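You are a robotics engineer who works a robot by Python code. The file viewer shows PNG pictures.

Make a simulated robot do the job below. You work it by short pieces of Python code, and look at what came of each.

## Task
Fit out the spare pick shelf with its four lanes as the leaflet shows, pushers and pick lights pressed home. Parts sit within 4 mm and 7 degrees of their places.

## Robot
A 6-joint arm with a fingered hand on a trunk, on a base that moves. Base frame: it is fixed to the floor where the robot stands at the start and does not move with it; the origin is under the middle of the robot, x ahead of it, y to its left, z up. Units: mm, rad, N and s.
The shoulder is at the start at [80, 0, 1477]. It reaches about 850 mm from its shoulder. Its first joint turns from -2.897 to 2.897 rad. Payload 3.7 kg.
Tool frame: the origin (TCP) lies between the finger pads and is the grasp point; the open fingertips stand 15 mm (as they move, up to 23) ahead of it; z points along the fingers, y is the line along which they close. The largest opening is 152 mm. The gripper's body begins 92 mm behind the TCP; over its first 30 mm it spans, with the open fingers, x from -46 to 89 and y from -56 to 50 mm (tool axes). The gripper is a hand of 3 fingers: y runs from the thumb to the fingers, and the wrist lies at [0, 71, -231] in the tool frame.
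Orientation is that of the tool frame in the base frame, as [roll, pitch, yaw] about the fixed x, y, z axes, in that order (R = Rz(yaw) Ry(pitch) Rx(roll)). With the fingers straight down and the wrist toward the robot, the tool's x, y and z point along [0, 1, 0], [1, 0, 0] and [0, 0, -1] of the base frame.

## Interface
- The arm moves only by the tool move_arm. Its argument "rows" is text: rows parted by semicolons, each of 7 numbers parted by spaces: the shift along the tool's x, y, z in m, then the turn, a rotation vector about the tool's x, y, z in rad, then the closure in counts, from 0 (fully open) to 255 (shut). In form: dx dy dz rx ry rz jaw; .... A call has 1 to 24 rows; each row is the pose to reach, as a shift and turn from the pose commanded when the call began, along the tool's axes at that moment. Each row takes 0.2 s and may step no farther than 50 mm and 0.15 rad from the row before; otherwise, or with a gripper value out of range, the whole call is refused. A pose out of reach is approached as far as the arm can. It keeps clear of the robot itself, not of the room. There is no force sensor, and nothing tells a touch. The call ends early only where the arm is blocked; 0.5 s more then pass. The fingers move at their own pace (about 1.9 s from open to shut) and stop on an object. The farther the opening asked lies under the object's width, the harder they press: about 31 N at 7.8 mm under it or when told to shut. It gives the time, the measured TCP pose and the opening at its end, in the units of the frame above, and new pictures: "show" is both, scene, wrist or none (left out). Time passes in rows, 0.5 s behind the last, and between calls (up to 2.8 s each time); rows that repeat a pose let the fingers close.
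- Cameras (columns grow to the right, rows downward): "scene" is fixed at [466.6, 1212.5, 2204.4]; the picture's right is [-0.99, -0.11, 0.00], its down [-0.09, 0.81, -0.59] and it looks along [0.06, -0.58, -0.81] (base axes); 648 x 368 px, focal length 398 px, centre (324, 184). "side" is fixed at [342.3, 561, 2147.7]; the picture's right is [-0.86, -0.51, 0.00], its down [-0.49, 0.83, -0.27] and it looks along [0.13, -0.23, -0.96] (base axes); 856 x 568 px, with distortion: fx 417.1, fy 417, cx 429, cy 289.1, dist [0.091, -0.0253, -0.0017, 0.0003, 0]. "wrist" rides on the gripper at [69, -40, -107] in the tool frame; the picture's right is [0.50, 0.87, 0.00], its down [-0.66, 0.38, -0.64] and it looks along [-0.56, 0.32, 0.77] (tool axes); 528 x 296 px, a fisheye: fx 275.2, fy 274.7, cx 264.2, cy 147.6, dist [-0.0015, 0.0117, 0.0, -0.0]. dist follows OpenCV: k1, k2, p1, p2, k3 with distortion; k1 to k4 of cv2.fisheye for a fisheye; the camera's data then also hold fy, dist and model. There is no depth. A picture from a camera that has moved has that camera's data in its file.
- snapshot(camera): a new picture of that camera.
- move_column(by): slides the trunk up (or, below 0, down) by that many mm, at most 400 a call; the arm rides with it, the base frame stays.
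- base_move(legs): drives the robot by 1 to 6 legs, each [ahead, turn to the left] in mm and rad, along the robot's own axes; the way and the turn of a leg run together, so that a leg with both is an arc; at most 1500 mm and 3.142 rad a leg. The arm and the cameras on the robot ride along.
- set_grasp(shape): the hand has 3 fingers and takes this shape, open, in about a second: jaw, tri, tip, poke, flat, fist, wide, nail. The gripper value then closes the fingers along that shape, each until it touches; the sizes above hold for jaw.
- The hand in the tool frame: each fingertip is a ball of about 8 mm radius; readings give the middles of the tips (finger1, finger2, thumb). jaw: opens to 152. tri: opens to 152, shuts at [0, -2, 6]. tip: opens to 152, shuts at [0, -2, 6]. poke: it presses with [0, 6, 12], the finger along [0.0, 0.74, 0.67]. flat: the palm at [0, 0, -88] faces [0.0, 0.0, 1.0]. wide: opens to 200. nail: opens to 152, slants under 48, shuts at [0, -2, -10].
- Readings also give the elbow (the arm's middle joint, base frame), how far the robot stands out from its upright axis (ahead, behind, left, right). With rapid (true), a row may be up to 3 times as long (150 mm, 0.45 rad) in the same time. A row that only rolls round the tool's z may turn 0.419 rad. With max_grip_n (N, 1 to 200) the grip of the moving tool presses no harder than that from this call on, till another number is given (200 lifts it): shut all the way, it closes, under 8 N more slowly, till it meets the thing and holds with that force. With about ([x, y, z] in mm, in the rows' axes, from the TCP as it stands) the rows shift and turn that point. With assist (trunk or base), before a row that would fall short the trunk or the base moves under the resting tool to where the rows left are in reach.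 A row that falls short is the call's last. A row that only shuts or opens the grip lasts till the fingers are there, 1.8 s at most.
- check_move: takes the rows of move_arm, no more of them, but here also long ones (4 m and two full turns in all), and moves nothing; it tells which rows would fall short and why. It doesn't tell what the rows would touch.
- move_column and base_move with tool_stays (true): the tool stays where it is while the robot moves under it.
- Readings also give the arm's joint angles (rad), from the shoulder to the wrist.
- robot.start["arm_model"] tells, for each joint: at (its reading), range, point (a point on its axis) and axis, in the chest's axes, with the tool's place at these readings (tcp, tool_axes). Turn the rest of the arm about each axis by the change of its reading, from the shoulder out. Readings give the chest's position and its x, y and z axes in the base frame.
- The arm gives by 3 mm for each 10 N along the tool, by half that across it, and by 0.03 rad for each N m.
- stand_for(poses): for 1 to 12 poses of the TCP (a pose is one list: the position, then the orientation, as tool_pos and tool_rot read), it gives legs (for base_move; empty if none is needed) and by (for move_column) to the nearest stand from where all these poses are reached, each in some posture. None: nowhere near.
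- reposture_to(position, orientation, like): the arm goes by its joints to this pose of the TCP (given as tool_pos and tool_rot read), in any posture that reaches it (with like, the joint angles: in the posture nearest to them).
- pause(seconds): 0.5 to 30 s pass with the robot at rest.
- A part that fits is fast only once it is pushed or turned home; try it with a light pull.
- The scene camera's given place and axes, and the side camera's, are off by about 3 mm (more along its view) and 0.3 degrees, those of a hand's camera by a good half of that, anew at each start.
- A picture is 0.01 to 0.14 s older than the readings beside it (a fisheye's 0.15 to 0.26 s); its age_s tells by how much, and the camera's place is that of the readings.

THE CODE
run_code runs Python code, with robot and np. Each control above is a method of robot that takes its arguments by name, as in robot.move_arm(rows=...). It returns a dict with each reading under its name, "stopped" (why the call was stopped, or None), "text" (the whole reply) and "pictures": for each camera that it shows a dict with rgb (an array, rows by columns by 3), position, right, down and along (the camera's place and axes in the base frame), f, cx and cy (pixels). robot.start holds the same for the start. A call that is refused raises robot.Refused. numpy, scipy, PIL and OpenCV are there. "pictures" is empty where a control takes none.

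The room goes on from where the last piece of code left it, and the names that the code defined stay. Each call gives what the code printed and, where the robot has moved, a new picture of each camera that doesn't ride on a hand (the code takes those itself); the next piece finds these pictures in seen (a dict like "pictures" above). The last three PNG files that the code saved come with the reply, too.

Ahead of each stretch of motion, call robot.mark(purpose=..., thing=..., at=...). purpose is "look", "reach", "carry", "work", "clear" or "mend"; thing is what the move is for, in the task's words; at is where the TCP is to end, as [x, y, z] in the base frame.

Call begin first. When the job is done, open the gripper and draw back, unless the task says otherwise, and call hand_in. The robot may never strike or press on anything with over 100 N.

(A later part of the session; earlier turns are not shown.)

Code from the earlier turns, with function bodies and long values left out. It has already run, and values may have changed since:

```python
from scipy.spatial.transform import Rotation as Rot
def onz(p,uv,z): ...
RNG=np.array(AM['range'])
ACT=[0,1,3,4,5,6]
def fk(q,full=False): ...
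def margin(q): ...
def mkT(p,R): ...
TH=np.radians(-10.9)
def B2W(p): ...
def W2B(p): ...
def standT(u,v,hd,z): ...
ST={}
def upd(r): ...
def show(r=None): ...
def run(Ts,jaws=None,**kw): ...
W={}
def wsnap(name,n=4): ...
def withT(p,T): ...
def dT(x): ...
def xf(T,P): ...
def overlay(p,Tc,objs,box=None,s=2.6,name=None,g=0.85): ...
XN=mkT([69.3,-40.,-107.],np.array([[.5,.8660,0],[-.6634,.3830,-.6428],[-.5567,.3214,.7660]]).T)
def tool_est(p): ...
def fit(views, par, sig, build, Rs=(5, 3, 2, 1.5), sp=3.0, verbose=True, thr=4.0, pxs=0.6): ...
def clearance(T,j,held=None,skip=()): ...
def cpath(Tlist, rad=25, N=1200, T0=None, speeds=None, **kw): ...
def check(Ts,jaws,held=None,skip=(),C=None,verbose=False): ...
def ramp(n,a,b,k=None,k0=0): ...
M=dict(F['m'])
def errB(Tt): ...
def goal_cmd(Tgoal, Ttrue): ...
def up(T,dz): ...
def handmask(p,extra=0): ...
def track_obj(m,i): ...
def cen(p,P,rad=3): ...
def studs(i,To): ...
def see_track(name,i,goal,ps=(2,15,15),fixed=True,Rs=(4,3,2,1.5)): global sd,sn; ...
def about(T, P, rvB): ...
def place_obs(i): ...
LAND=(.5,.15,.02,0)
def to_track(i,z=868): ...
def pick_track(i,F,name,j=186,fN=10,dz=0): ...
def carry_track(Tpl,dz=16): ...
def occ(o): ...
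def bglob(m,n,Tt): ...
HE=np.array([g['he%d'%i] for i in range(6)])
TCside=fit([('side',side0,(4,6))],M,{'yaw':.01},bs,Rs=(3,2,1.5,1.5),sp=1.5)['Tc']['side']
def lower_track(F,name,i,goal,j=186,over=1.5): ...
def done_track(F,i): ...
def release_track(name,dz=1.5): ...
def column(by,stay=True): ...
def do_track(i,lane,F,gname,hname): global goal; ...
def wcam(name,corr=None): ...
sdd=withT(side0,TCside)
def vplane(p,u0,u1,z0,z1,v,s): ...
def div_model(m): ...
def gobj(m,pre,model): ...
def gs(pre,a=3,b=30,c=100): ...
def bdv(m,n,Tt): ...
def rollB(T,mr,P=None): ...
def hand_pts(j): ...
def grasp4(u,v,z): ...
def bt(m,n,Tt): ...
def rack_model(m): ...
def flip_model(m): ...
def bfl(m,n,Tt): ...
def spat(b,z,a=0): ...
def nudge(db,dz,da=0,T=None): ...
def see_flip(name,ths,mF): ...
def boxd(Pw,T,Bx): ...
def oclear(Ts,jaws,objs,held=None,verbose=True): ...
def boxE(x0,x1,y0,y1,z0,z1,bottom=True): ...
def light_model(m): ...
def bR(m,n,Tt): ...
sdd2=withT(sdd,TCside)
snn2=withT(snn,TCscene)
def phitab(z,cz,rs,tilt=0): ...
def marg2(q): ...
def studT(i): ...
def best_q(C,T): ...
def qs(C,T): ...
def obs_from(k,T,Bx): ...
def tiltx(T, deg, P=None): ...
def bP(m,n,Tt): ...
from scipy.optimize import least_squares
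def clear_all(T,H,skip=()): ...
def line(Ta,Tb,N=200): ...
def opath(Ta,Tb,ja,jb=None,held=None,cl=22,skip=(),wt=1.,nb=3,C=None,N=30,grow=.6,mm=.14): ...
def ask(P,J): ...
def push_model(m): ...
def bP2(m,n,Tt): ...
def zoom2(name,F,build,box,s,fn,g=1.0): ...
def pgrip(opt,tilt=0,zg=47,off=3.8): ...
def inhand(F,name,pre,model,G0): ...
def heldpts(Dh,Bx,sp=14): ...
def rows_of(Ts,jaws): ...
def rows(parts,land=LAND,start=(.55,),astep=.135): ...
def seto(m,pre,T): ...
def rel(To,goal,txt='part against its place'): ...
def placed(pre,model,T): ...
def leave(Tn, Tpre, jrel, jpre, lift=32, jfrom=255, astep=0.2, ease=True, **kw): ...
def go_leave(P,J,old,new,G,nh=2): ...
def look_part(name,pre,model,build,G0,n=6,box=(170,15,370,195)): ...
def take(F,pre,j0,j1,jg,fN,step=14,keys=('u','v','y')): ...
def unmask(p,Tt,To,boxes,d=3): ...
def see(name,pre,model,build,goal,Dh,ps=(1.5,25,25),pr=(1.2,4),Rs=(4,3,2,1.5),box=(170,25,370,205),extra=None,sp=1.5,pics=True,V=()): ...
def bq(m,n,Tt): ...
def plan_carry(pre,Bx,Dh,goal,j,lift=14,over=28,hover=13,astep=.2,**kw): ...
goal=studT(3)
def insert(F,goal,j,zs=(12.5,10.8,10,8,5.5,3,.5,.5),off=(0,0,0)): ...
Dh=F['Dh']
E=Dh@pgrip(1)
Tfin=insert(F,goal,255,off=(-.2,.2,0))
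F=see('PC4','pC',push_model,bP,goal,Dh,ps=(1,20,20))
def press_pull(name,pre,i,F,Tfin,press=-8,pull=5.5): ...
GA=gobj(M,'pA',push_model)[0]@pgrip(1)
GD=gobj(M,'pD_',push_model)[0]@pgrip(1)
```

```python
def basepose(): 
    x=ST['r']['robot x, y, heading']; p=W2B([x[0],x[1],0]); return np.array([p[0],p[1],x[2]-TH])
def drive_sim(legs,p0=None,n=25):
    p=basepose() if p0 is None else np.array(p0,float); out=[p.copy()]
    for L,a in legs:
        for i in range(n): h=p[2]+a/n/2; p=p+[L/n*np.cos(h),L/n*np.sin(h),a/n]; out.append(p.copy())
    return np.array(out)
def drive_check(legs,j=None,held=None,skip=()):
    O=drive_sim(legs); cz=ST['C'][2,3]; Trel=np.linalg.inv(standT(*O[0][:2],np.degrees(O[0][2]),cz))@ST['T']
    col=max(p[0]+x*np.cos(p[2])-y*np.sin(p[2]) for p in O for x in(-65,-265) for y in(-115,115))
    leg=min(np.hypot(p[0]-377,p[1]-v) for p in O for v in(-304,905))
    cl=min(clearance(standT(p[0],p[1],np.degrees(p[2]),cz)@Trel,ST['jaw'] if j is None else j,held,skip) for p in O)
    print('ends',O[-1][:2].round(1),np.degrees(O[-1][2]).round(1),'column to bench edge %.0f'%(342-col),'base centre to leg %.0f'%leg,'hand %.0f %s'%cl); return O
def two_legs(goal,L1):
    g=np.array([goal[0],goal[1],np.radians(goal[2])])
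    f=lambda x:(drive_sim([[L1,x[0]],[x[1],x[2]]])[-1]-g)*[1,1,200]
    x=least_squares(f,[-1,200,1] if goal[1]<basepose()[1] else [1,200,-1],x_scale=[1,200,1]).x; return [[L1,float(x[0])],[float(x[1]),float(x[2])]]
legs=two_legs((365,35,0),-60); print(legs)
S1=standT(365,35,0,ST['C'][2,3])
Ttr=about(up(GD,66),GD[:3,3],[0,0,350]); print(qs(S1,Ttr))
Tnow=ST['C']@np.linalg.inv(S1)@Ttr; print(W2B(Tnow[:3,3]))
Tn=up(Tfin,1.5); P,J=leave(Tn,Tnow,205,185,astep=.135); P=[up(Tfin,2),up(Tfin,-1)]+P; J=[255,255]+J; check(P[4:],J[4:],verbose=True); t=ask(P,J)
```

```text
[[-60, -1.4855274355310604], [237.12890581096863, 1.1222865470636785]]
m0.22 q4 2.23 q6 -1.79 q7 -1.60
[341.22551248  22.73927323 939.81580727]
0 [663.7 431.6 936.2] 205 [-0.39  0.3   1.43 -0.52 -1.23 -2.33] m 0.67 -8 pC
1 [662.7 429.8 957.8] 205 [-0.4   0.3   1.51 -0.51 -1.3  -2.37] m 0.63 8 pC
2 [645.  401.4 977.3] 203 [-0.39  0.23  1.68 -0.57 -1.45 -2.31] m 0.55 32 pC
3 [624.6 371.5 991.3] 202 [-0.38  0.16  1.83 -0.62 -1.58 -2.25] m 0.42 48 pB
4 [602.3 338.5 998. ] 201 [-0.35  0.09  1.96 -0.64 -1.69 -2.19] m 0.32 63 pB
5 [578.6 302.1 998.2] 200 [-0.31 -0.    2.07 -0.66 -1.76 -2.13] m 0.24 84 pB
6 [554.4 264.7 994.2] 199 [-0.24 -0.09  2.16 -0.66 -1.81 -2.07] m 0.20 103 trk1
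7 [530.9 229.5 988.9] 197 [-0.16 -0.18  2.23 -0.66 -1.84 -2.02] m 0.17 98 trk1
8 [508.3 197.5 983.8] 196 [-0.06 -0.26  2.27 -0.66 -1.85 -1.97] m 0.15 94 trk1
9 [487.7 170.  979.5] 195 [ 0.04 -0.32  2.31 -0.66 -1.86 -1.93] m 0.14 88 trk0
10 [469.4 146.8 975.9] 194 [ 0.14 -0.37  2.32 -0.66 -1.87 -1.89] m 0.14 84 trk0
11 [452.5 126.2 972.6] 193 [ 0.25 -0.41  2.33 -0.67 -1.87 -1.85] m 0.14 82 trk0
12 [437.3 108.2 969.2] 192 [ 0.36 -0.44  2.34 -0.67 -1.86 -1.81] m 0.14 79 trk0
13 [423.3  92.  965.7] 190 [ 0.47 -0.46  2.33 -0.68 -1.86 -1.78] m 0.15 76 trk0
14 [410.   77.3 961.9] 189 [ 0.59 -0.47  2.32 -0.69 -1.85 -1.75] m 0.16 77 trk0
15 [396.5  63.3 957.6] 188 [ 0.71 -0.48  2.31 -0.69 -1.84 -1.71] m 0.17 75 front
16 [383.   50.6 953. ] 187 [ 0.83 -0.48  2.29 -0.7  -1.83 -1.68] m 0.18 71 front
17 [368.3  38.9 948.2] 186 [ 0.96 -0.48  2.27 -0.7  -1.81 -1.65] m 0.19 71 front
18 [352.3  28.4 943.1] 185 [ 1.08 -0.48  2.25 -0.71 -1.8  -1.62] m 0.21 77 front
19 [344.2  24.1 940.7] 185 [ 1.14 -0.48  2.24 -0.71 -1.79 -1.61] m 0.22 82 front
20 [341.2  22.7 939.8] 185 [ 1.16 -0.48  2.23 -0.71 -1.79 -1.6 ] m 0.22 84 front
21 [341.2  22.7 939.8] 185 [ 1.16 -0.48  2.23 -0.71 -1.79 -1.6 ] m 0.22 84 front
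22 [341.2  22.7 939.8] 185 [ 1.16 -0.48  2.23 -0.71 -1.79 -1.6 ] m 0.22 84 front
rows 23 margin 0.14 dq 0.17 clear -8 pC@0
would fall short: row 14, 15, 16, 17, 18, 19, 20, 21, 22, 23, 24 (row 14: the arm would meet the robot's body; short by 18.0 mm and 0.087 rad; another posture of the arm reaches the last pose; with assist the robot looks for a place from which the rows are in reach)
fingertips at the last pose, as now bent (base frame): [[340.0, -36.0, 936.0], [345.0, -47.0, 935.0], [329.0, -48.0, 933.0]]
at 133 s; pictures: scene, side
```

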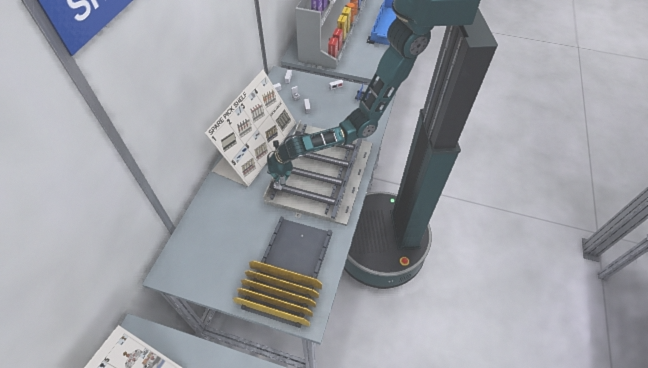

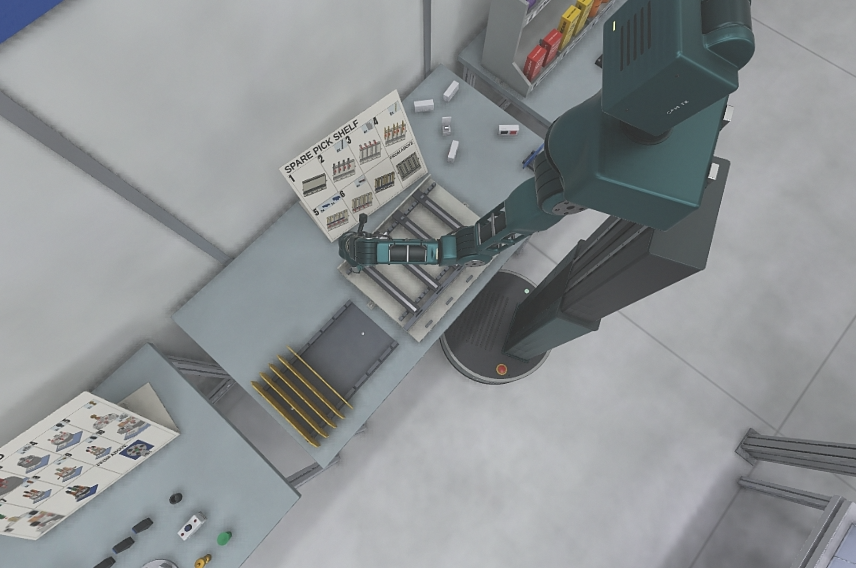

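```python
def ok_q(q):
    qs_=np.array([ST['q']+(np.array([q[0],max(q[1],0.1),0,*q[3:]])-ST['q'])*x for x in np.linspace(0,1,7)[1:]]+[q]); t=robot.check_move(rows=rows_of([ST['C']@fk(x) for x in qs_],[185]*len(qs_)))['text']
    return 'ok' if t.startswith('every') else ('BODY' if 'body' in t else t[:90])
for q1 in(0,.4,.8,1.2,1.5,1.8,2.1):
    print(q1,[(q2,ok_q(np.array([q1,q2,0,1.95,-.7,-1.7,-1.4]))) for q2 in(-.15,-.25,-.35,-.45,-.55)])
for (u,v,hd) in((365,35,0),(365,45,0),(372,35,0)):
    C=standT(u,v,hd,1477)
    for T in(GD,up(GD,31)): q=best_q(C,T); print((u,v,hd),q.round(2),ok_q(q))
```

```text
0 [(-0.15, 'ok'), (-0.25, 'ok'), (-0.35, 'ok'), (-0.45, 'BODY'), (-0.55, 'BODY')]
0.4 [(-0.15, 'ok'), (-0.25, 'ok'), (-0.35, 'ok'), (-0.45, 'BODY'), (-0.55, 'BODY')]
0.8 [(-0.15, 'ok'), (-0.25, 'ok'), (-0.35, 'ok'), (-0.45, 'ok'), (-0.55, 'BODY')]
1.2 [(-0.15, 'ok'), (-0.25, 'ok'), (-0.35, 'ok'), (-0.45, 'ok'), (-0.55, 'ok')]
1.5 [(-0.15, 'ok'), (-0.25, 'ok'), (-0.35, 'ok'), (-0.45, 'ok'), (-0.55, 'ok')]
1.8 [(-0.15, 'ok'), (-0.25, 'ok'), (-0.35, 'ok'), (-0.45, 'BODY'), (-0.55, 'BODY')]
2.1 [(-0.15, 'BODY'), (-0.25, 'BODY'), (-0.35, 'BODY'), (-0.45, 'BODY'), (-0.55, 'BODY')]
(365, 35, 0) [ 1.21 -0.4   0.    1.93 -0.65 -1.81 -1.22] ok
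(365, 35, 0) [ 1.21 -0.41  0.    2.06 -0.67 -1.9  -1.29] ok
(365, 45, 0) [ 1.23 -0.37  0.    1.91 -0.65 -1.81 -1.24] ok
(365, 45, 0) [ 1.23 -0.38  0.    2.04 -0.67 -1.9  -1.31] ok
(372, 35, 0) [ 1.25 -0.4   0.    1.94 -0.66 -1.78 -1.25] ok
(372, 35, 0) [ 1.25 -0.41  0.    2.06 -0.67 -1.87 -1.32] ok
at 133 s; pictures: scene, side
```

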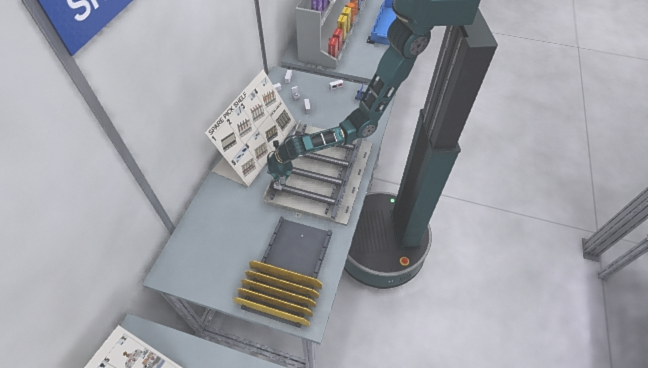

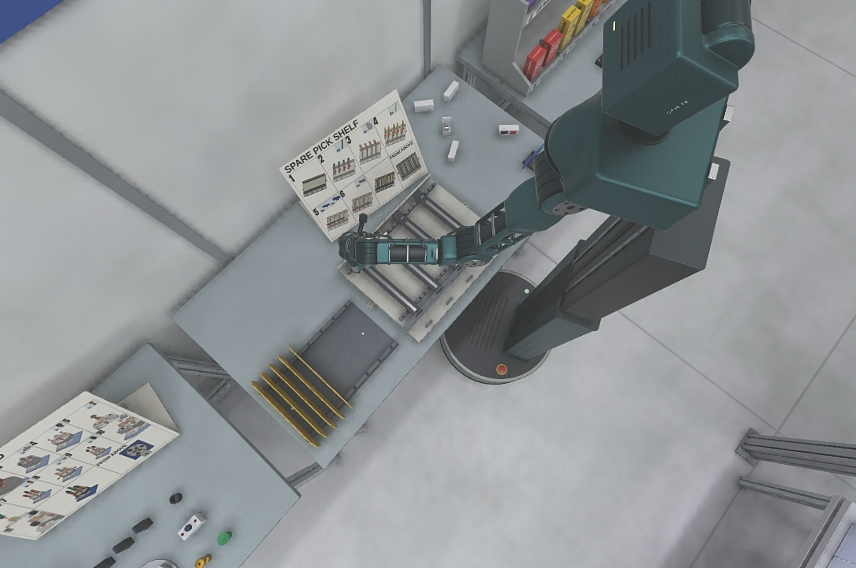

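```python
def q2min(q1): return np.interp(np.abs(q1),[0,.5,.85,1.2,1.5,1.8,2.0],[-.27,-.27,-.38,-.48,-.48,-.3,0])
def opath(Ta,Tb,ja,jb=None,held=None,cl=22,skip=(),wt=1.,nb=3,C=None,N=30,grow=.6,mm=.14):
    C=ST['C'] if C is None else C; jb=ja if jb is None else jb
    qa=best_q(C,Ta); qb=best_q(C,Tb); s=np.linspace(0,1,N); A5=[0,1,3,4,5]
    Hs=[hand_pts(ja+(jb-ja)*x) if held is None else np.r_[hand_pts(ja),held] for x in s]
    ca=clear_all(Ta,Hs[0],skip); cb=clear_all(Tb,Hs[-1],skip)
    mg=np.minimum(mm,np.minimum(margin(qa)+.3*s,margin(qb)+.3*(1-s)))[:,None]; m4=np.minimum(.6,np.minimum(qa[3]+.3*s,qb[3]+.3*(1-s)))
    def Qof(x,s):
        Q=qa+(qb-qa)*s[:,None]; Q[:,A5]+=np.sin(np.pi*np.outer(s,np.arange(1,nb+1)))@x.reshape(nb,5); return Q
    def res(x):
        Q=Qof(x,s); Ts=[C@fk(q) for q in Q]; P_=np.array([T[:3,3] for T in Ts]); R_=np.array([T[:3,:3] for T in Ts])
        da=np.linalg.norm(P_-P_[0],axis=1)[:,None]; db=np.linalg.norm(P_-P_[-1],axis=1)[:,None]
        need=np.minimum(cl,np.minimum(ca+grow*da,cb+grow*db)); c=np.array([clear_all(T,H,skip) for T,H in zip(Ts,Hs)])
        return np.r_[np.diff(P_,axis=0).ravel()/12,np.diff(P_,2,axis=0).ravel()/5,np.diff(R_,axis=0).ravel()*8,wt*R_[:,:2,2].ravel()*3,np.maximum(0,need-c).ravel()*.7,
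                     np.maximum(0,mg-(Q-RNG[:,0]))[:,ACT].ravel()*150,np.maximum(0,mg-(RNG[:,1]-Q))[:,ACT].ravel()*150,np.maximum(0,m4-Q[:,3])*60,np.maximum(0,q2min(Q[:,0])-Q[:,1])*120]
    x=least_squares(res,np.zeros(nb*5),x_scale=.1,max_nfev=25).x
    D=[C@fk(q) for q in Qof(x,np.linspace(0,1,900))]; D[0]=Ta; D[-1]=Tb; return D
Ttr=about(up(GD,62),GD[:3,3],[0,0,350]); Ttr[:3,3]+=B2W([22,-18,0]); print(qs(S1,Ttr),best_q(S1,Ttr).round(2))
Tnow=ST['C']@np.linalg.inv(S1)@Ttr
Tn=up(Tfin,2); P,J=leave(Tn,Tnow,205,185,astep=.18); P=[up(Tfin,2),up(Tfin,-1)]+P; J=[255,255]+J; mm_,cl_=check(P[6:],J[6:]); t=ask(P,J)
if 'every row' in t and mm_>.1 and cl_>5:
    go_leave(P,J,'pusher','pusher',GD,nh=4); O=drive_check(legs)
```

```text
m0.15 q4 2.17 q6 -1.85 q7 -1.55 [ 1.08 -0.4   0.    2.17 -0.72 -1.85 -1.55]
rows 17 margin 0.14 dq 0.30 clear 38 pC@0
every row is in reach
fingertips at the last pose, as now bent (base frame): [[364.0, -50.0, 932.0], [370.0, -61.0, 931.0], [354.0, -62.0, 929.0]]
t 135.0 at [663.9 429.3 924. ] meas-cmd [ 0.2 -2.3 -0.8] [ 1. -3.  2.] open 31.7 chest 1476.3
t 138.9 at [368.7  13.4 936. ] meas-cmd [ 0.5 -0.4  0.2] [ 4. -5.  2.] open 41.2 chest 1476.3
t 138.9 stopped None tcpB [368.7  13.4 936. ] rot [3.135, 0.0, 2.038] open 41.2 q [1.094, -0.396, 0.0, 2.168, -0.709, -1.843, -1.56]
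  tips [[26.1, 14.8, 6.6], [-24.6, 14.5, 6.0], [0.0, -29.3, 6.7]] base [225.3 134.4] 20.8 chest z 1476.3
ends [365.  35.] -0.0 column to bench edge 42 base centre to leg 339 hand 40 pD_
at 139 s; pictures: scene, side
```

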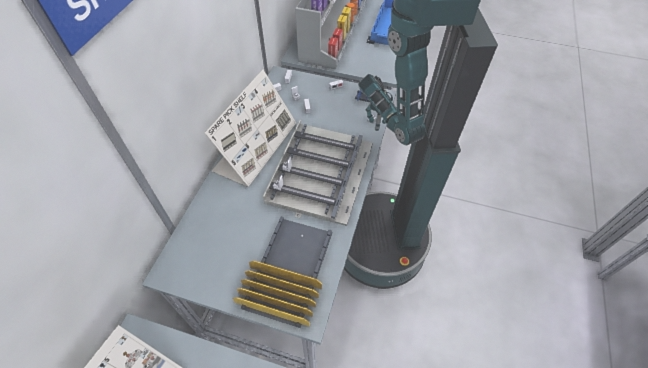

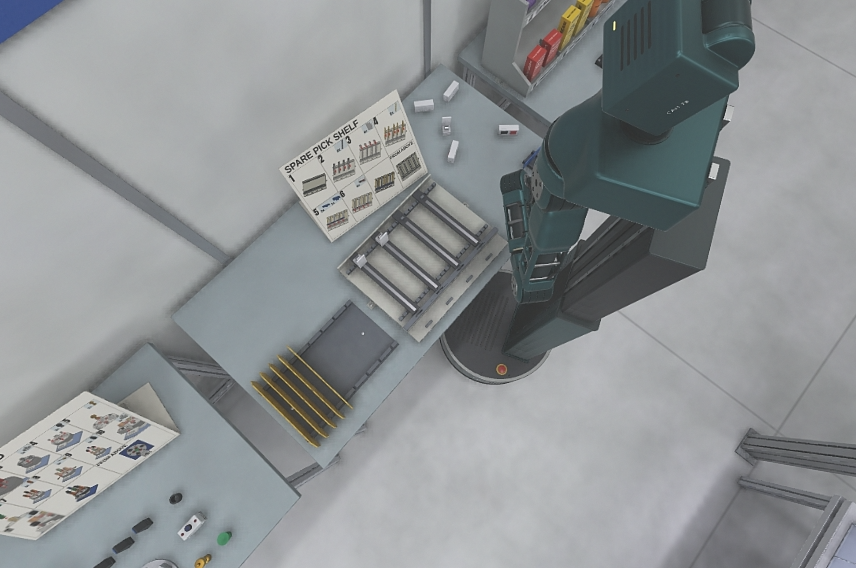

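```python
def drive(legs):
    r=upd(robot.base_move(legs=[[round(a,1),round(b,4)] for a,b in legs])); ST['cmd']=ST['T'].copy(); show()
    if r['stopped']: print(r['text'])
robot.mark(purpose='reach',thing='pusher',at=GD[:3,3].round().tolist())
legs=two_legs((365,36,0),-60); drive(legs)
wsnap('PD0',6); Tc=tool_est(W['PD0'])@XN@dT(HE); overlay(W['PD0'],Tc,bP(M,0,0),name='a.png');
```

```text
t 145.8 stopped None tcpB [ 456.8 -127.9  934.4] rot [-3.142, -0.004, 1.678] open 41.5 q [1.086, -0.391, 0.0, 2.162, -0.716, -1.85, -1.559]
  tips [[26.1, 14.8, 6.6], [-24.6, 14.5, 6.0], [0.0, -29.3, 6.7]] base [366.9  36.4] 0.1 chest z 1477.1
at 146 s; pictures: scene, side, a.png
```

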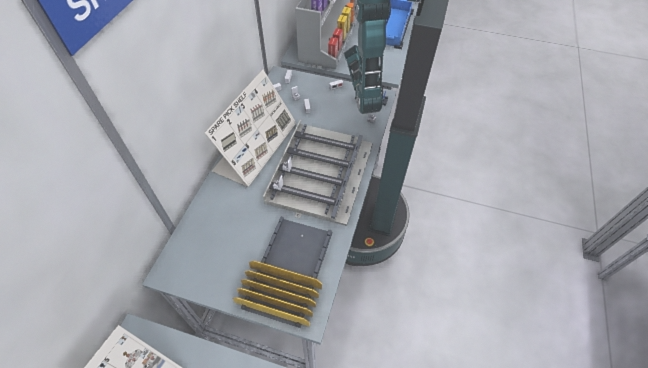

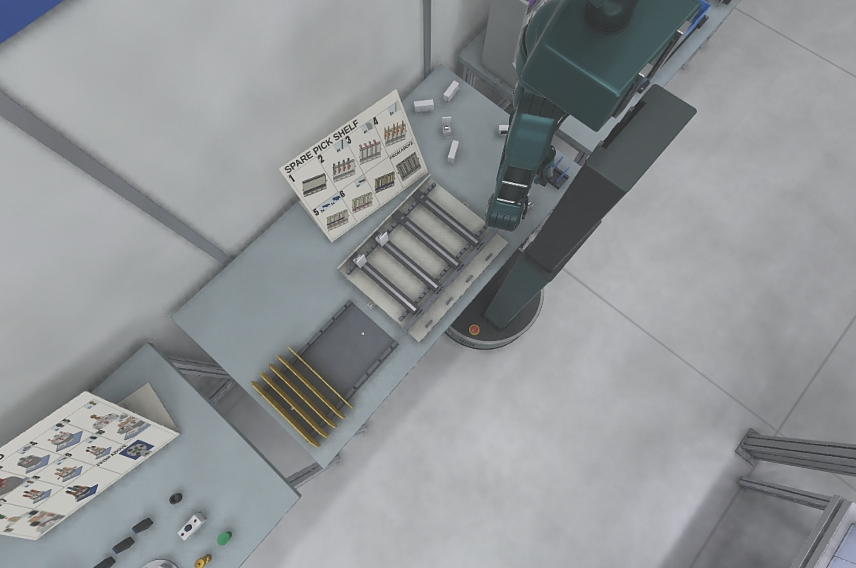

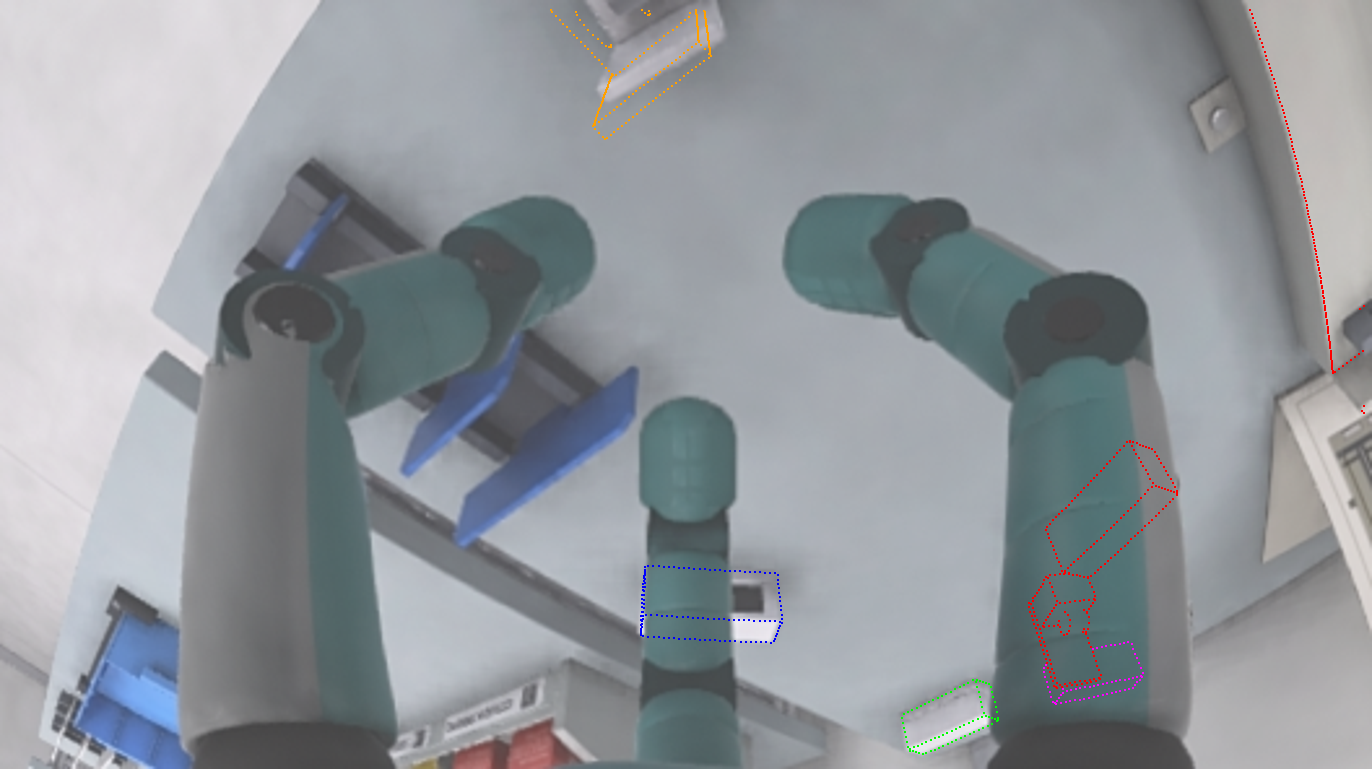

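```python
q_=withT(W['PD0'],Tc); A_=W2B(onz(q_,np.array([[604,96],[723,33]])/2.6,882.2)); print(A_.round(1))
d_=A_[1]-A_[0]; yw=np.arctan2(d_[1],d_[0])+np.pi/2; c_=A_.mean(0)[:2]+15*np.array([np.cos(yw),np.sin(yw)]); print(c_,np.degrees(yw))
M.update(pD_u=c_[0],pD_v=c_[1],pD_y=yw*1000)
W['PD0']['mask']=handmask(W['PD0'])
bD=lambda m,n,Tt: bP(m,n,Tt) if n=='PD0' else [gobj(m,'pD_',push_model)]
F=fit([('PD0',W['PD0'],(1,3)),('side',sdd2,(.1,.1)),('scene',snn2,(.1,.1))],M,{'pD_u':3,'pD_v':3,'pD_y':80},bD,Rs=(3,2,1.5),sp=1.2,thr=2.5); print(errB(F['Tt']['PD0']))
zoom2('PD0',F,bD,(200,0,300,70),7,'a.png'); overlay(sdd,TCside,bD(F['m'],0,0),box=(505,180,550,225),s=14,name='b.png',g=1);
```

```text
[[ 421.9 -119.7  882.2]
 [ 429.3  -90.1  882.2]]
[ 411.08423458 -101.26272134] 165.92471957038737
pD_u=410.63(0.31) pD_v=-101.35(0.44) pD_y=2936.06(9.24)
   PD0 n 591 med 0.17 corr [ 0.3  0.9 -0.5  1.9  0.  -0. ]
   side n 61 med 0.38 corr [ 0. -0. -0.  0.  0.  0.]
   scene n 34 med 0.43 corr [ 0. -0. -0.  0.  0.  0.]
(array([1.4 , 0.74, 1.13]), array([-0.6,  2.2, -0.5]))
at 146 s; pictures: a.png, b.png
```

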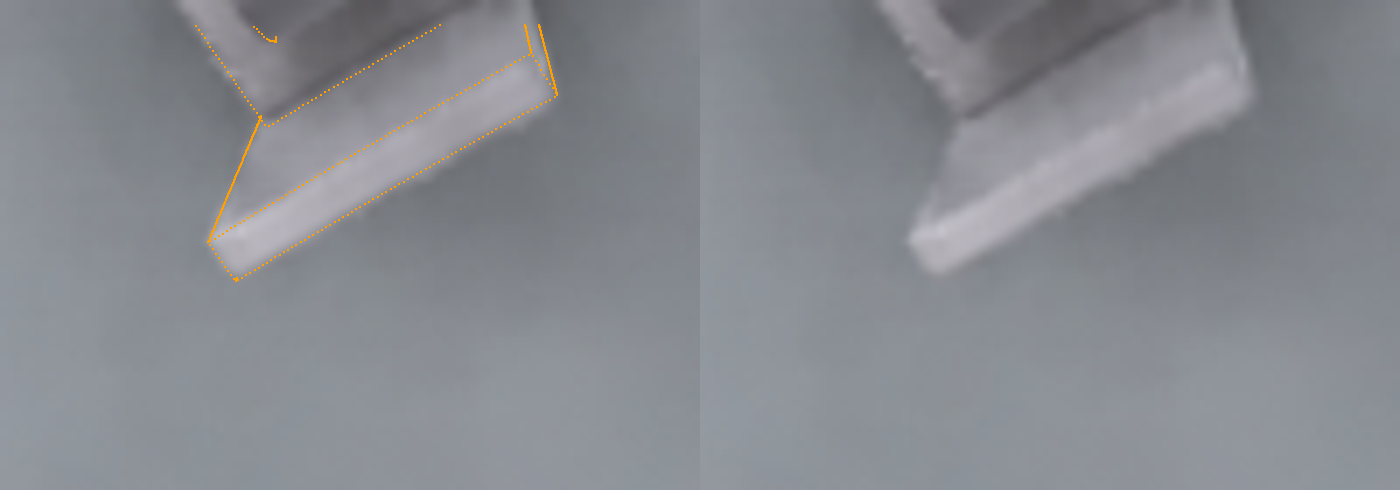

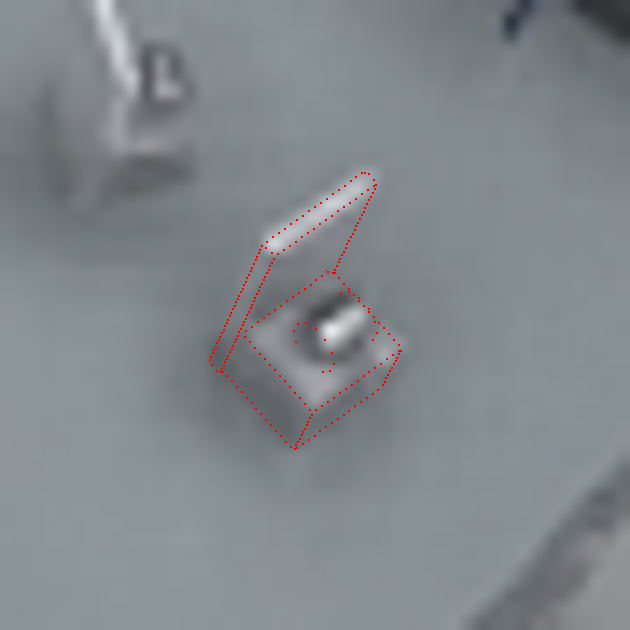

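```python
M.update({k:F['m'][k] for k in('pD_u','pD_v','pD_y')}); o=gobj(M,'pD_',push_model); obs_from('pD_',o[0],o[2])
G=gobj(M,'pD_',push_model)[0]@pgrip(1); Tg=goal_cmd(G,F['Tt']['PD0']); Tv=about(up(Tg,28),Tg[:3,3],[0,0,100]); print(qs(ST['C'],Tg),qs(ST['C'],Tv))
P=cpath([Tv,Tg],rad=10,speeds=[25,15],land=LAND); J=ramp(len(P),185,195,k=3,k0=len(P)-6); mm_,cl_=check(P,J,skip=('pD_',),verbose=True); oclear(P,J,[o]); t=ask(P,J)
if 'every row' in t and mm_>.03:
    run(P,J); show(); F=look_part('PD1','pD_',push_model,bP,pgrip(1))
```

```text
m0.15 q4 1.92 q6 -1.86 q7 -1.15 m0.12 q4 2.04 q6 -1.89 q7 -1.28
0 [ 454.  -125.8  931.2] 185 [ 1.1  -0.39  2.15 -0.71 -1.85 -1.53] m 0.15 55 stops
1 [ 449.  -122.   925.4] 185 [ 1.12 -0.39  2.13 -0.71 -1.86 -1.48] m 0.14 52 stops
2 [ 444.  -118.3  919.6] 185 [ 1.15 -0.4   2.11 -0.7  -1.87 -1.43] m 0.13 49 stops
3 [ 439.  -114.5  913.8] 185 [ 1.18 -0.4   2.09 -0.69 -1.88 -1.38] m 0.13 48 stops
4 [ 434.  -110.7  908. ] 185 [ 1.21 -0.4   2.07 -0.68 -1.89 -1.33] m 0.12 47 stops
5 [ 429.4 -107.2  901.6] 185 [ 1.24 -0.4   2.04 -0.67 -1.89 -1.28] m 0.12 47 stops
6 [ 427.7 -106.   892. ] 188 [ 1.26 -0.4   2.   -0.65 -1.88 -1.24] m 0.13 44 stops
7 [ 427.7 -105.9  880.5] 191 [ 1.27 -0.39  1.95 -0.64 -1.87 -1.18] m 0.14 38 stops
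8 [ 427.7 -105.9  874.6] 195 [ 1.27 -0.38  1.92 -0.63 -1.86 -1.16] m 0.14 35 stops
9 [ 427.7 -105.9  872.8] 195 [ 1.27 -0.38  1.92 -0.63 -1.86 -1.15] m 0.15 34 stops
10 [ 427.7 -105.9  872.7] 195 [ 1.27 -0.38  1.92 -0.63 -1.86 -1.15] m 0.15 34 stops
11 [ 427.7 -105.9  872.7] 195 [ 1.27 -0.38  1.92 -0.63 -1.86 -1.15] m 0.15 34 stops
rows 12 margin 0.12 dq 0.05 clear 34 stops@10
[[36.4 29.5 23.4 19.2 17.5 13.   7.6  6.9  5.8  4.1  3.9  3.9]]
every row is in reach
fingertips at the last pose, as now bent (base frame): [[424.0, -167.0, 867.0], [405.0, -213.0, 867.0], [374.0, -173.0, 867.0]]
t 148.2 at [ 427.5 -105.6  874. ] meas-cmd [-0.2  0.4  1.3] [0. 5. 1.] open 36.3 chest 1475.8
t 148.2 stopped None tcpB [ 427.5 -105.6  874. ] rot [-3.139, 0.001, 1.176] open 36.3 q [1.265, -0.384, 0.0, 1.925, -0.628, -1.868, -1.143]
  tips [[23.3, 12.5, 6.8], [-22.8, 13.0, 5.0], [0.5, -25.8, 6.2]] base [366.9  36.4] 0.1 chest z 1475.8
pD_u=410.90(0.37) pD_v=-101.47(0.49) pD_y=2930.66(6.75)
   PD1 n 742 med 0.28 corr [-0.4 -0.1 -0.5  0.9  1.1  1.7]
true-cmd (array([0.63, 1.03, 1.83]), array([ 0.3,  5. , -2. ]))
hand against the grip mm [ 0.29 -1.1  -0.7 ] mrad [ 2.7 -0.7 -3.9]
at 148 s; pictures: scene, side, a.png, b.png
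```

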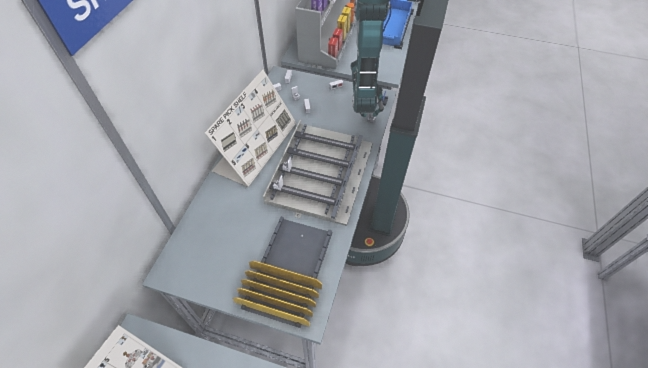

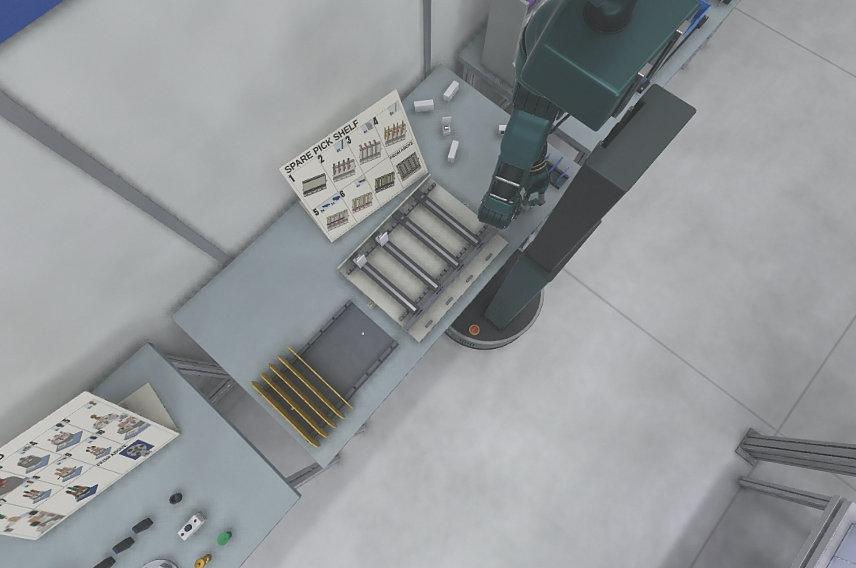

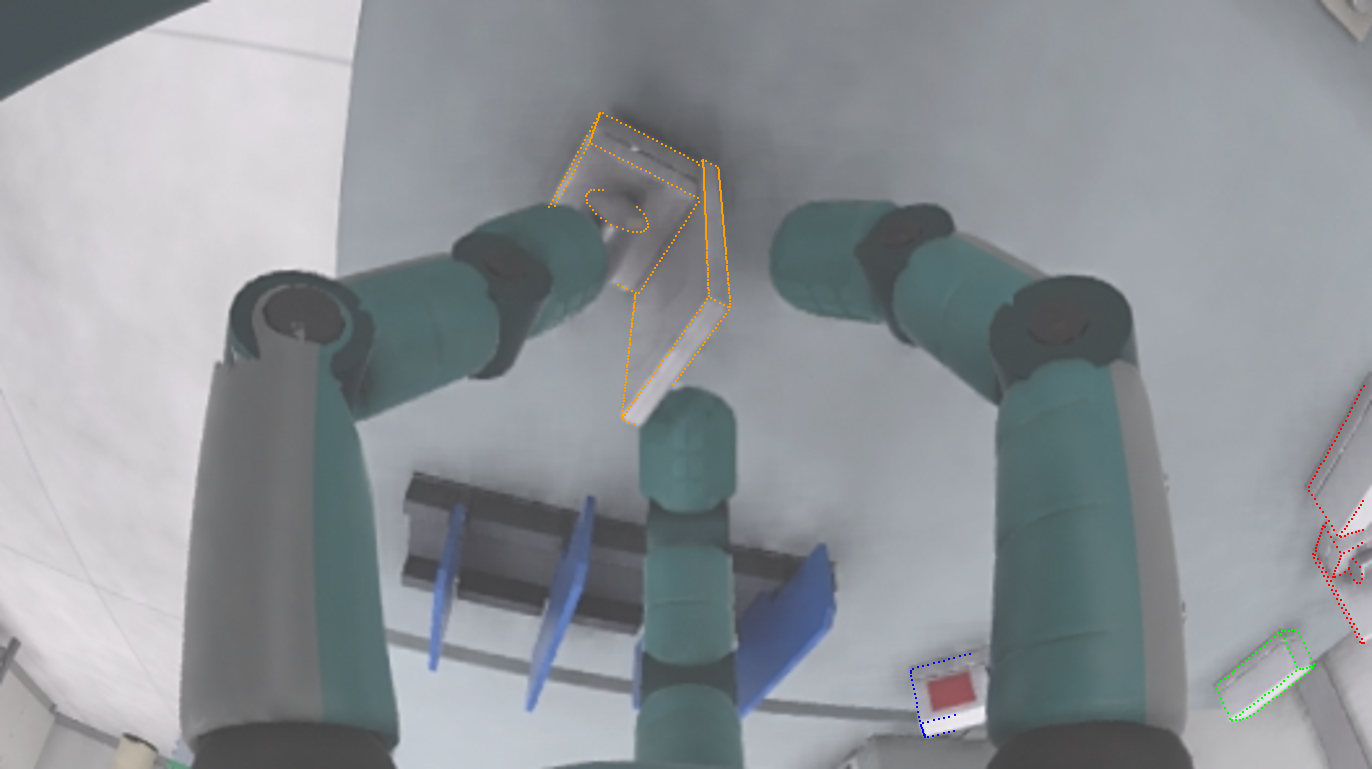

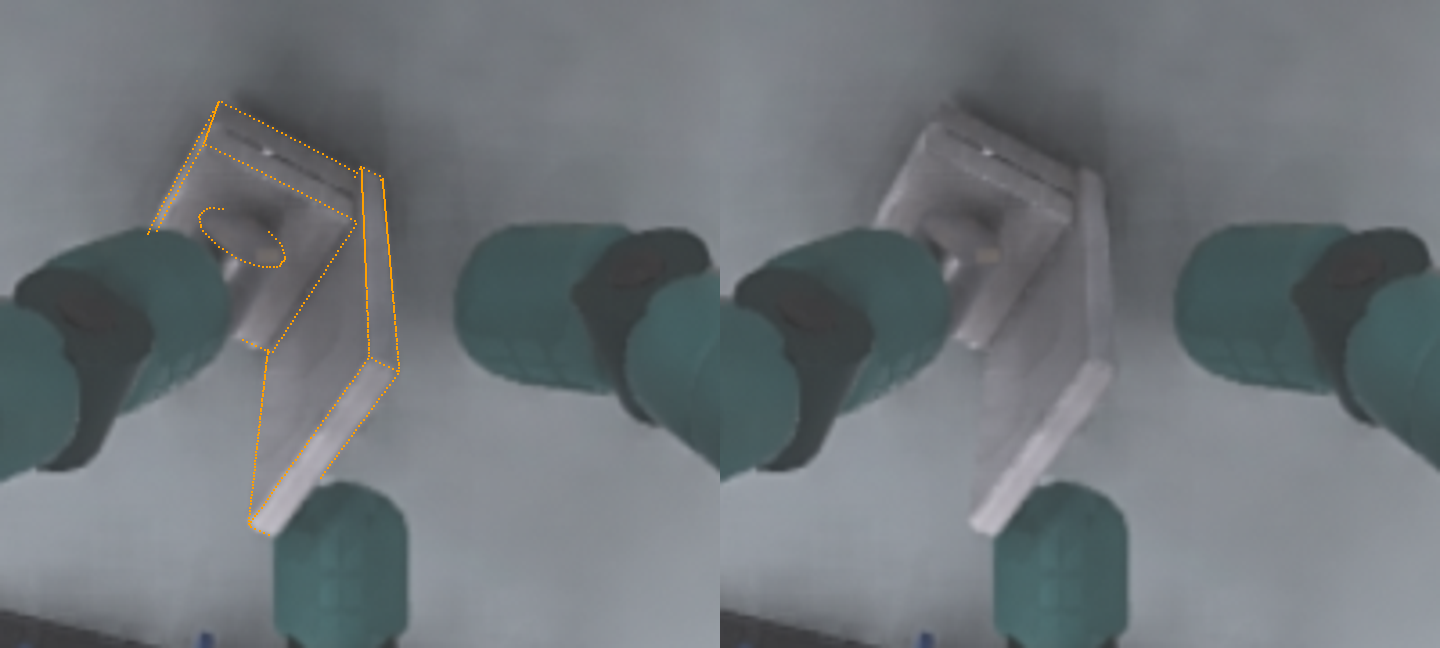

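```python
M.update({k:F['m'][k] for k in('pD_u','pD_v','pD_y')})
Dh0=dT([.2,-1,-2,-29,0,-5])@np.linalg.inv(pgrip(1))
goal=studT(1); P,HP,Tpl=plan_carry('pD_',push_model(M)[1][:2],Dh0,goal,250); mm_,cl_=check(P,250,HP,verbose=True); t=ask(P,255)
if mm_>.08 and cl_>2 and 'every row' in t and len(P)<=24:
    run([ST['cmd']],255,max_grip_n=20); show()
    if 4<ST['r']['opening']<11:
        robot.mark(purpose='carry',thing='pusher',at=Tpl[:3,3].round().tolist())
        run(P,255,rapid=True); show(); wsnap('PD3',6); F=see('PD3','pD_',push_model,bP,goal,Dh0,ps=(1.2,35,35),Rs=(5,4,3,2,1.5))
```

```text
0 [ 427.7 -105.9  880.1] 250 [ 1.28 -0.39  1.96 -0.63 -1.88 -1.17] m 0.13 6 bench
1 [ 440.  -110.   891.6] 250 [ 1.21 -0.39  2.01 -0.64 -1.89 -1.22] m 0.12 17 bench
2 [ 464.3 -114.5  899.8] 250 [ 1.08 -0.4   2.04 -0.64 -1.87 -1.29] m 0.13 25 bench
3 [ 490.6 -114.8  905. ] 250 [ 0.95 -0.39  2.06 -0.63 -1.86 -1.36] m 0.15 29 bench
4 [ 517.8 -110.5  906. ] 250 [ 0.81 -0.36  2.05 -0.63 -1.86 -1.43] m 0.15 30 bench
5 [ 544.9 -101.4  904.4] 250 [ 0.68 -0.32  2.02 -0.62 -1.86 -1.5 ] m 0.15 28 bench
6 [571.  -87.2 902.9] 250 [ 0.53 -0.28  1.98 -0.61 -1.86 -1.56] m 0.14 25 bench
7 [593.6 -68.9 903.6] 250 [ 0.39 -0.25  1.96 -0.61 -1.87 -1.63] m 0.14 26 bench
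8 [612.2 -47.6 907.2] 250 [ 0.24 -0.23  1.96 -0.61 -1.87 -1.68] m 0.14 29 bench
9 [626.5 -24.6 913.2] 250 [ 0.1  -0.23  1.98 -0.62 -1.86 -1.74] m 0.15 35 bench
10 [ 6.372e+02 -1.000e-01  9.214e+02] 250 [-0.05 -0.23  2.01 -0.63 -1.85 -1.79] m 0.16 43 bench
11 [644.5  24.3 930.8] 250 [-0.19 -0.24  2.06 -0.64 -1.82 -1.84] m 0.18 33 deck
12 [649.4  48.5 940.6] 250 [-0.33 -0.26  2.11 -0.65 -1.8  -1.9 ] m 0.21 34 backcomb
13 [653.1  73.9 950.4] 250 [-0.46 -0.27  2.15 -0.65 -1.76 -1.95] m 0.25 29 backcomb
14 [656.  100.2 958.3] 250 [-0.58 -0.27  2.18 -0.65 -1.71 -2.  ] m 0.30 31 stud0
15 [659.1 129.9 963.1] 250 [-0.7  -0.27  2.19 -0.65 -1.65 -2.06] m 0.36 26 stud0
16 [662.2 163.5 963.2] 250 [-0.8  -0.24  2.17 -0.63 -1.58 -2.12] m 0.40 27 stud0
17 [664.8 202.5 958.5] 250 [-0.89 -0.2   2.11 -0.6  -1.5  -2.19] m 0.46 25 stud1
18 [665.  231.2 948.9] 250 [-0.95 -0.16  2.04 -0.58 -1.43 -2.23] m 0.53 13 stud1
19 [665.  231.2 941.3] 250 [-0.95 -0.17  2.01 -0.58 -1.4  -2.22] m 0.56 5 stud1
20 [665.  231.2 939. ] 250 [-0.95 -0.17  2.   -0.58 -1.39 -2.21] m 0.56 3 stud1
21 [665.  231.2 938.7] 250 [-0.95 -0.17  2.   -0.58 -1.39 -2.21] m 0.56 3 stud1
22 [665.  231.2 938.7] 250 [-0.95 -0.17  2.   -0.58 -1.39 -2.21] m 0.56 3 stud1
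rows 23 margin 0.12 dq 0.15 clear 3 stud1@21
every row is in reach
fingertips at the last pose, as now bent (base frame): [[681.0, 82.0, 933.0], [690.0, 127.0, 933.0], [723.0, 96.0, 934.0]]
t 149.7 at [ 427.3 -105.4  873.7] meas-cmd [-0.4  0.5  1. ] [0. 5. 1.] open 1.9 chest 1475.8
t 149.7 stopped None tcpB [ 427.3 -105.4  873.7] rot [-3.139, 0.001, 1.176] open 1.9 q [1.265, -0.384, 0.0, 1.923, -0.628, -1.868, -1.143]
  tips [[7.5, 3.8, 5.5], [-6.8, 3.5, 6.2], [0.1, -13.0, 7.0]] base [366.9  36.4] 0.1 chest z 1475.8
at 150 s; pictures: scene, side
```

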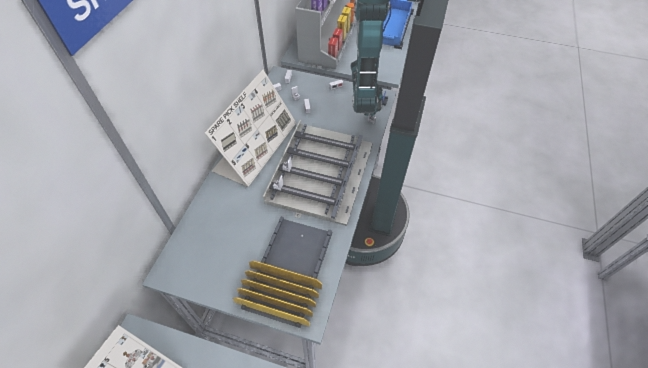

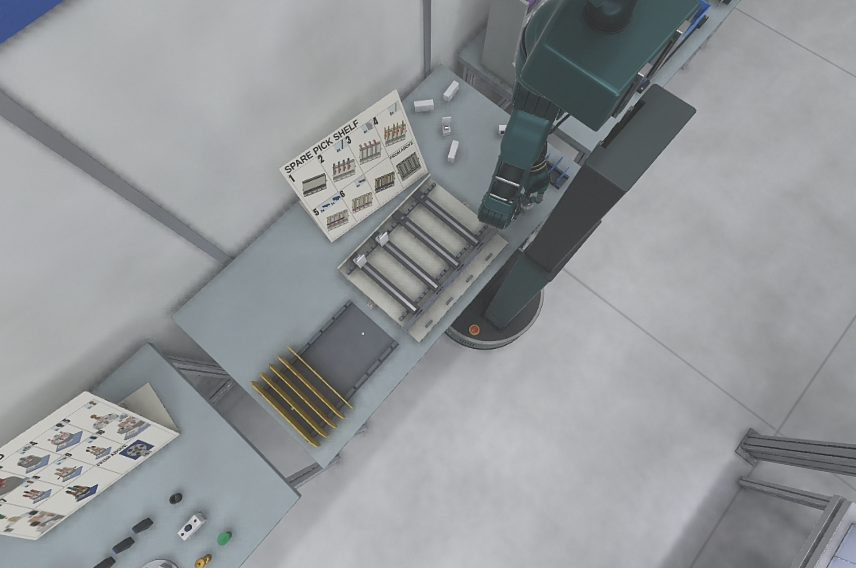

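```python
wsnap('PD2',6); M['pD_rx']=0; M['pD_ry']=0
F2=see('PD2','pD_',push_model,bP,gobj(M,'pD_',push_model)[0],Dh0,ps=(1.2,35,35),pr=(.5,1.5),Rs=(5,4,3,2,1.5))
```

```text
pD_u=409.61(0.34) pD_v=-100.28(0.43) pD_z=820.86(0.56) pD_y=2913.99(5.50) pD_ry=2.16(4.04) pD_rx=0.67(4.25)
   PD2 n 739 med 0.32 corr [-0.4 -0.  -0.8 -0.1 -0.1  1.1]
part against its place mm [ 1.51 -0.9   0.06] mrad [  0.7   2.2 -16.7]
slip in hand mm [ 0.84 -0.61 -2.15] mrad [ -0.9 -24.9 -26.3]
true-cmd (array([0.58, 1.12, 1.85]), array([-0.9,  4.5, -1.2]))
at 150 s; pictures: a.png, b.png
```

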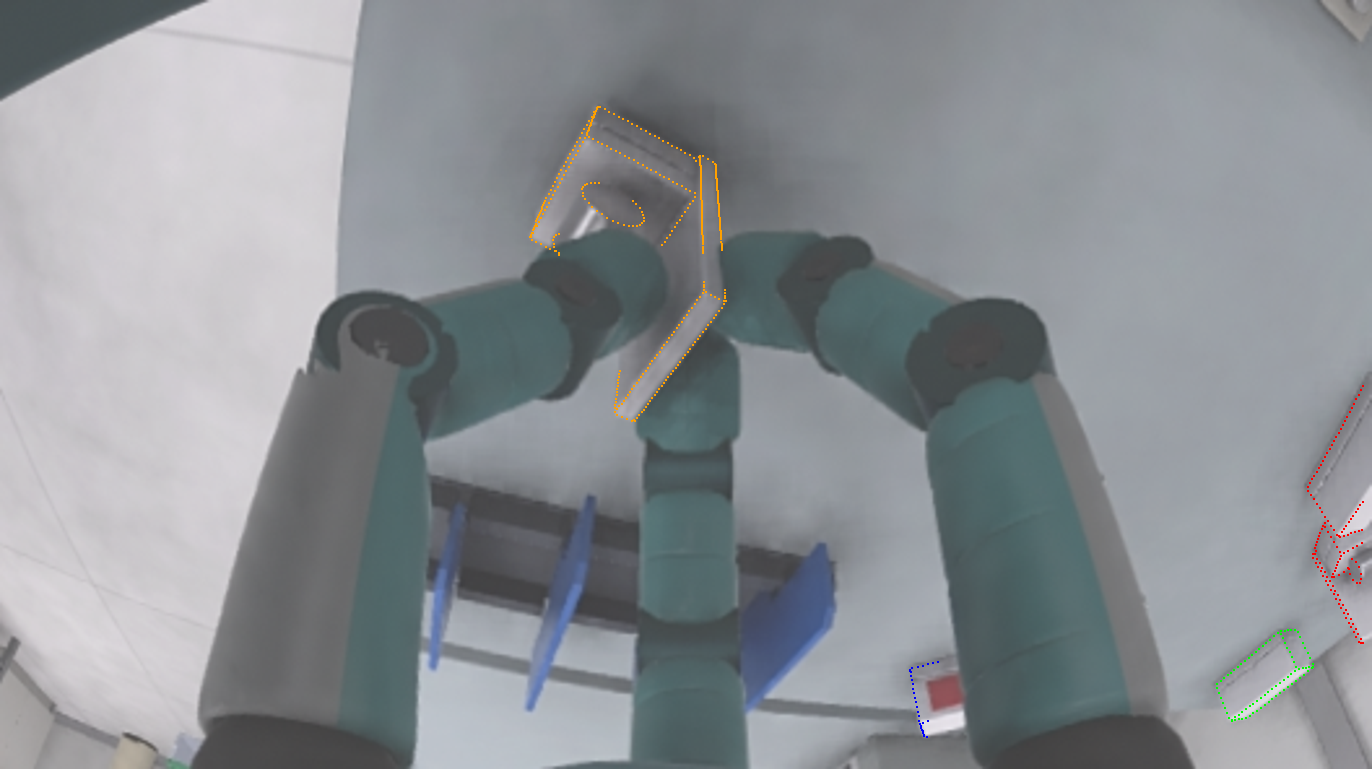

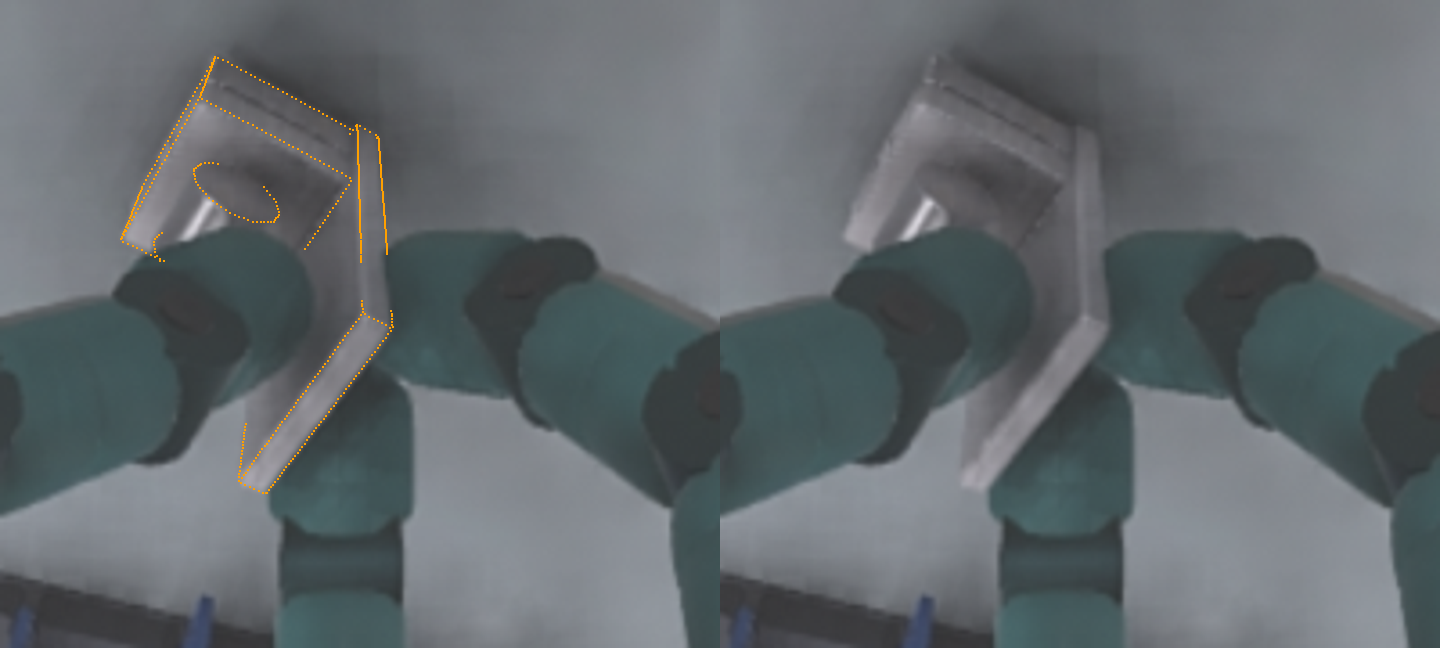

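```python
robot.mark(purpose='carry',thing='pusher',at=Tpl[:3,3].round().tolist())
run(P,255,rapid=True); show(); wsnap('PD3',6); F=see('PD3','pD_',push_model,bP,goal,F2['Dh'],ps=(1.2,35,35),Rs=(5,4,3,2,1.5))
```

```text
t 154.8 at [665.1 230.8 938.8] meas-cmd [ 0.  -0.4  0.1] [-2.  2. -1.] open 2.8 chest 1475.8
t 154.8 stopped None tcpB [665.1 230.8 938.8] rot [-3.115, -0.002, -1.77] open 2.8 q [-0.939, -0.169, 0.0, 1.998, -0.581, -1.389, -2.215]
  tips [[5.1, 4.9, 5.7], [-5.6, 2.9, 5.0], [0.1, -13.0, 7.0]] base [366.9  36.4] 0.1 chest z 1475.8
pD_u=686.53(0.11) pD_v=233.38(0.20) pD_z=886.87(0.41) pD_y=-17.89(4.25) pD_ry=4.81(3.17) pD_rx=23.80(3.54)
   PD3 n 3687 med 0.28 corr [-0.8 -2.   0.7 -4.1  0.3 -0.2]
part against its place mm [ 1.71  2.43 12.15] mrad [ 23.8   4.6 -15.2]
slip in hand mm [-0.88  1.46  1.64] mrad [25.3 23.3 12.1]
true-cmd (array([ 2.1,  1.6, -0.2]), array([-0.6,  6.5, -1.3]))
at 155 s; pictures: scene, side, a.png, b.png
```

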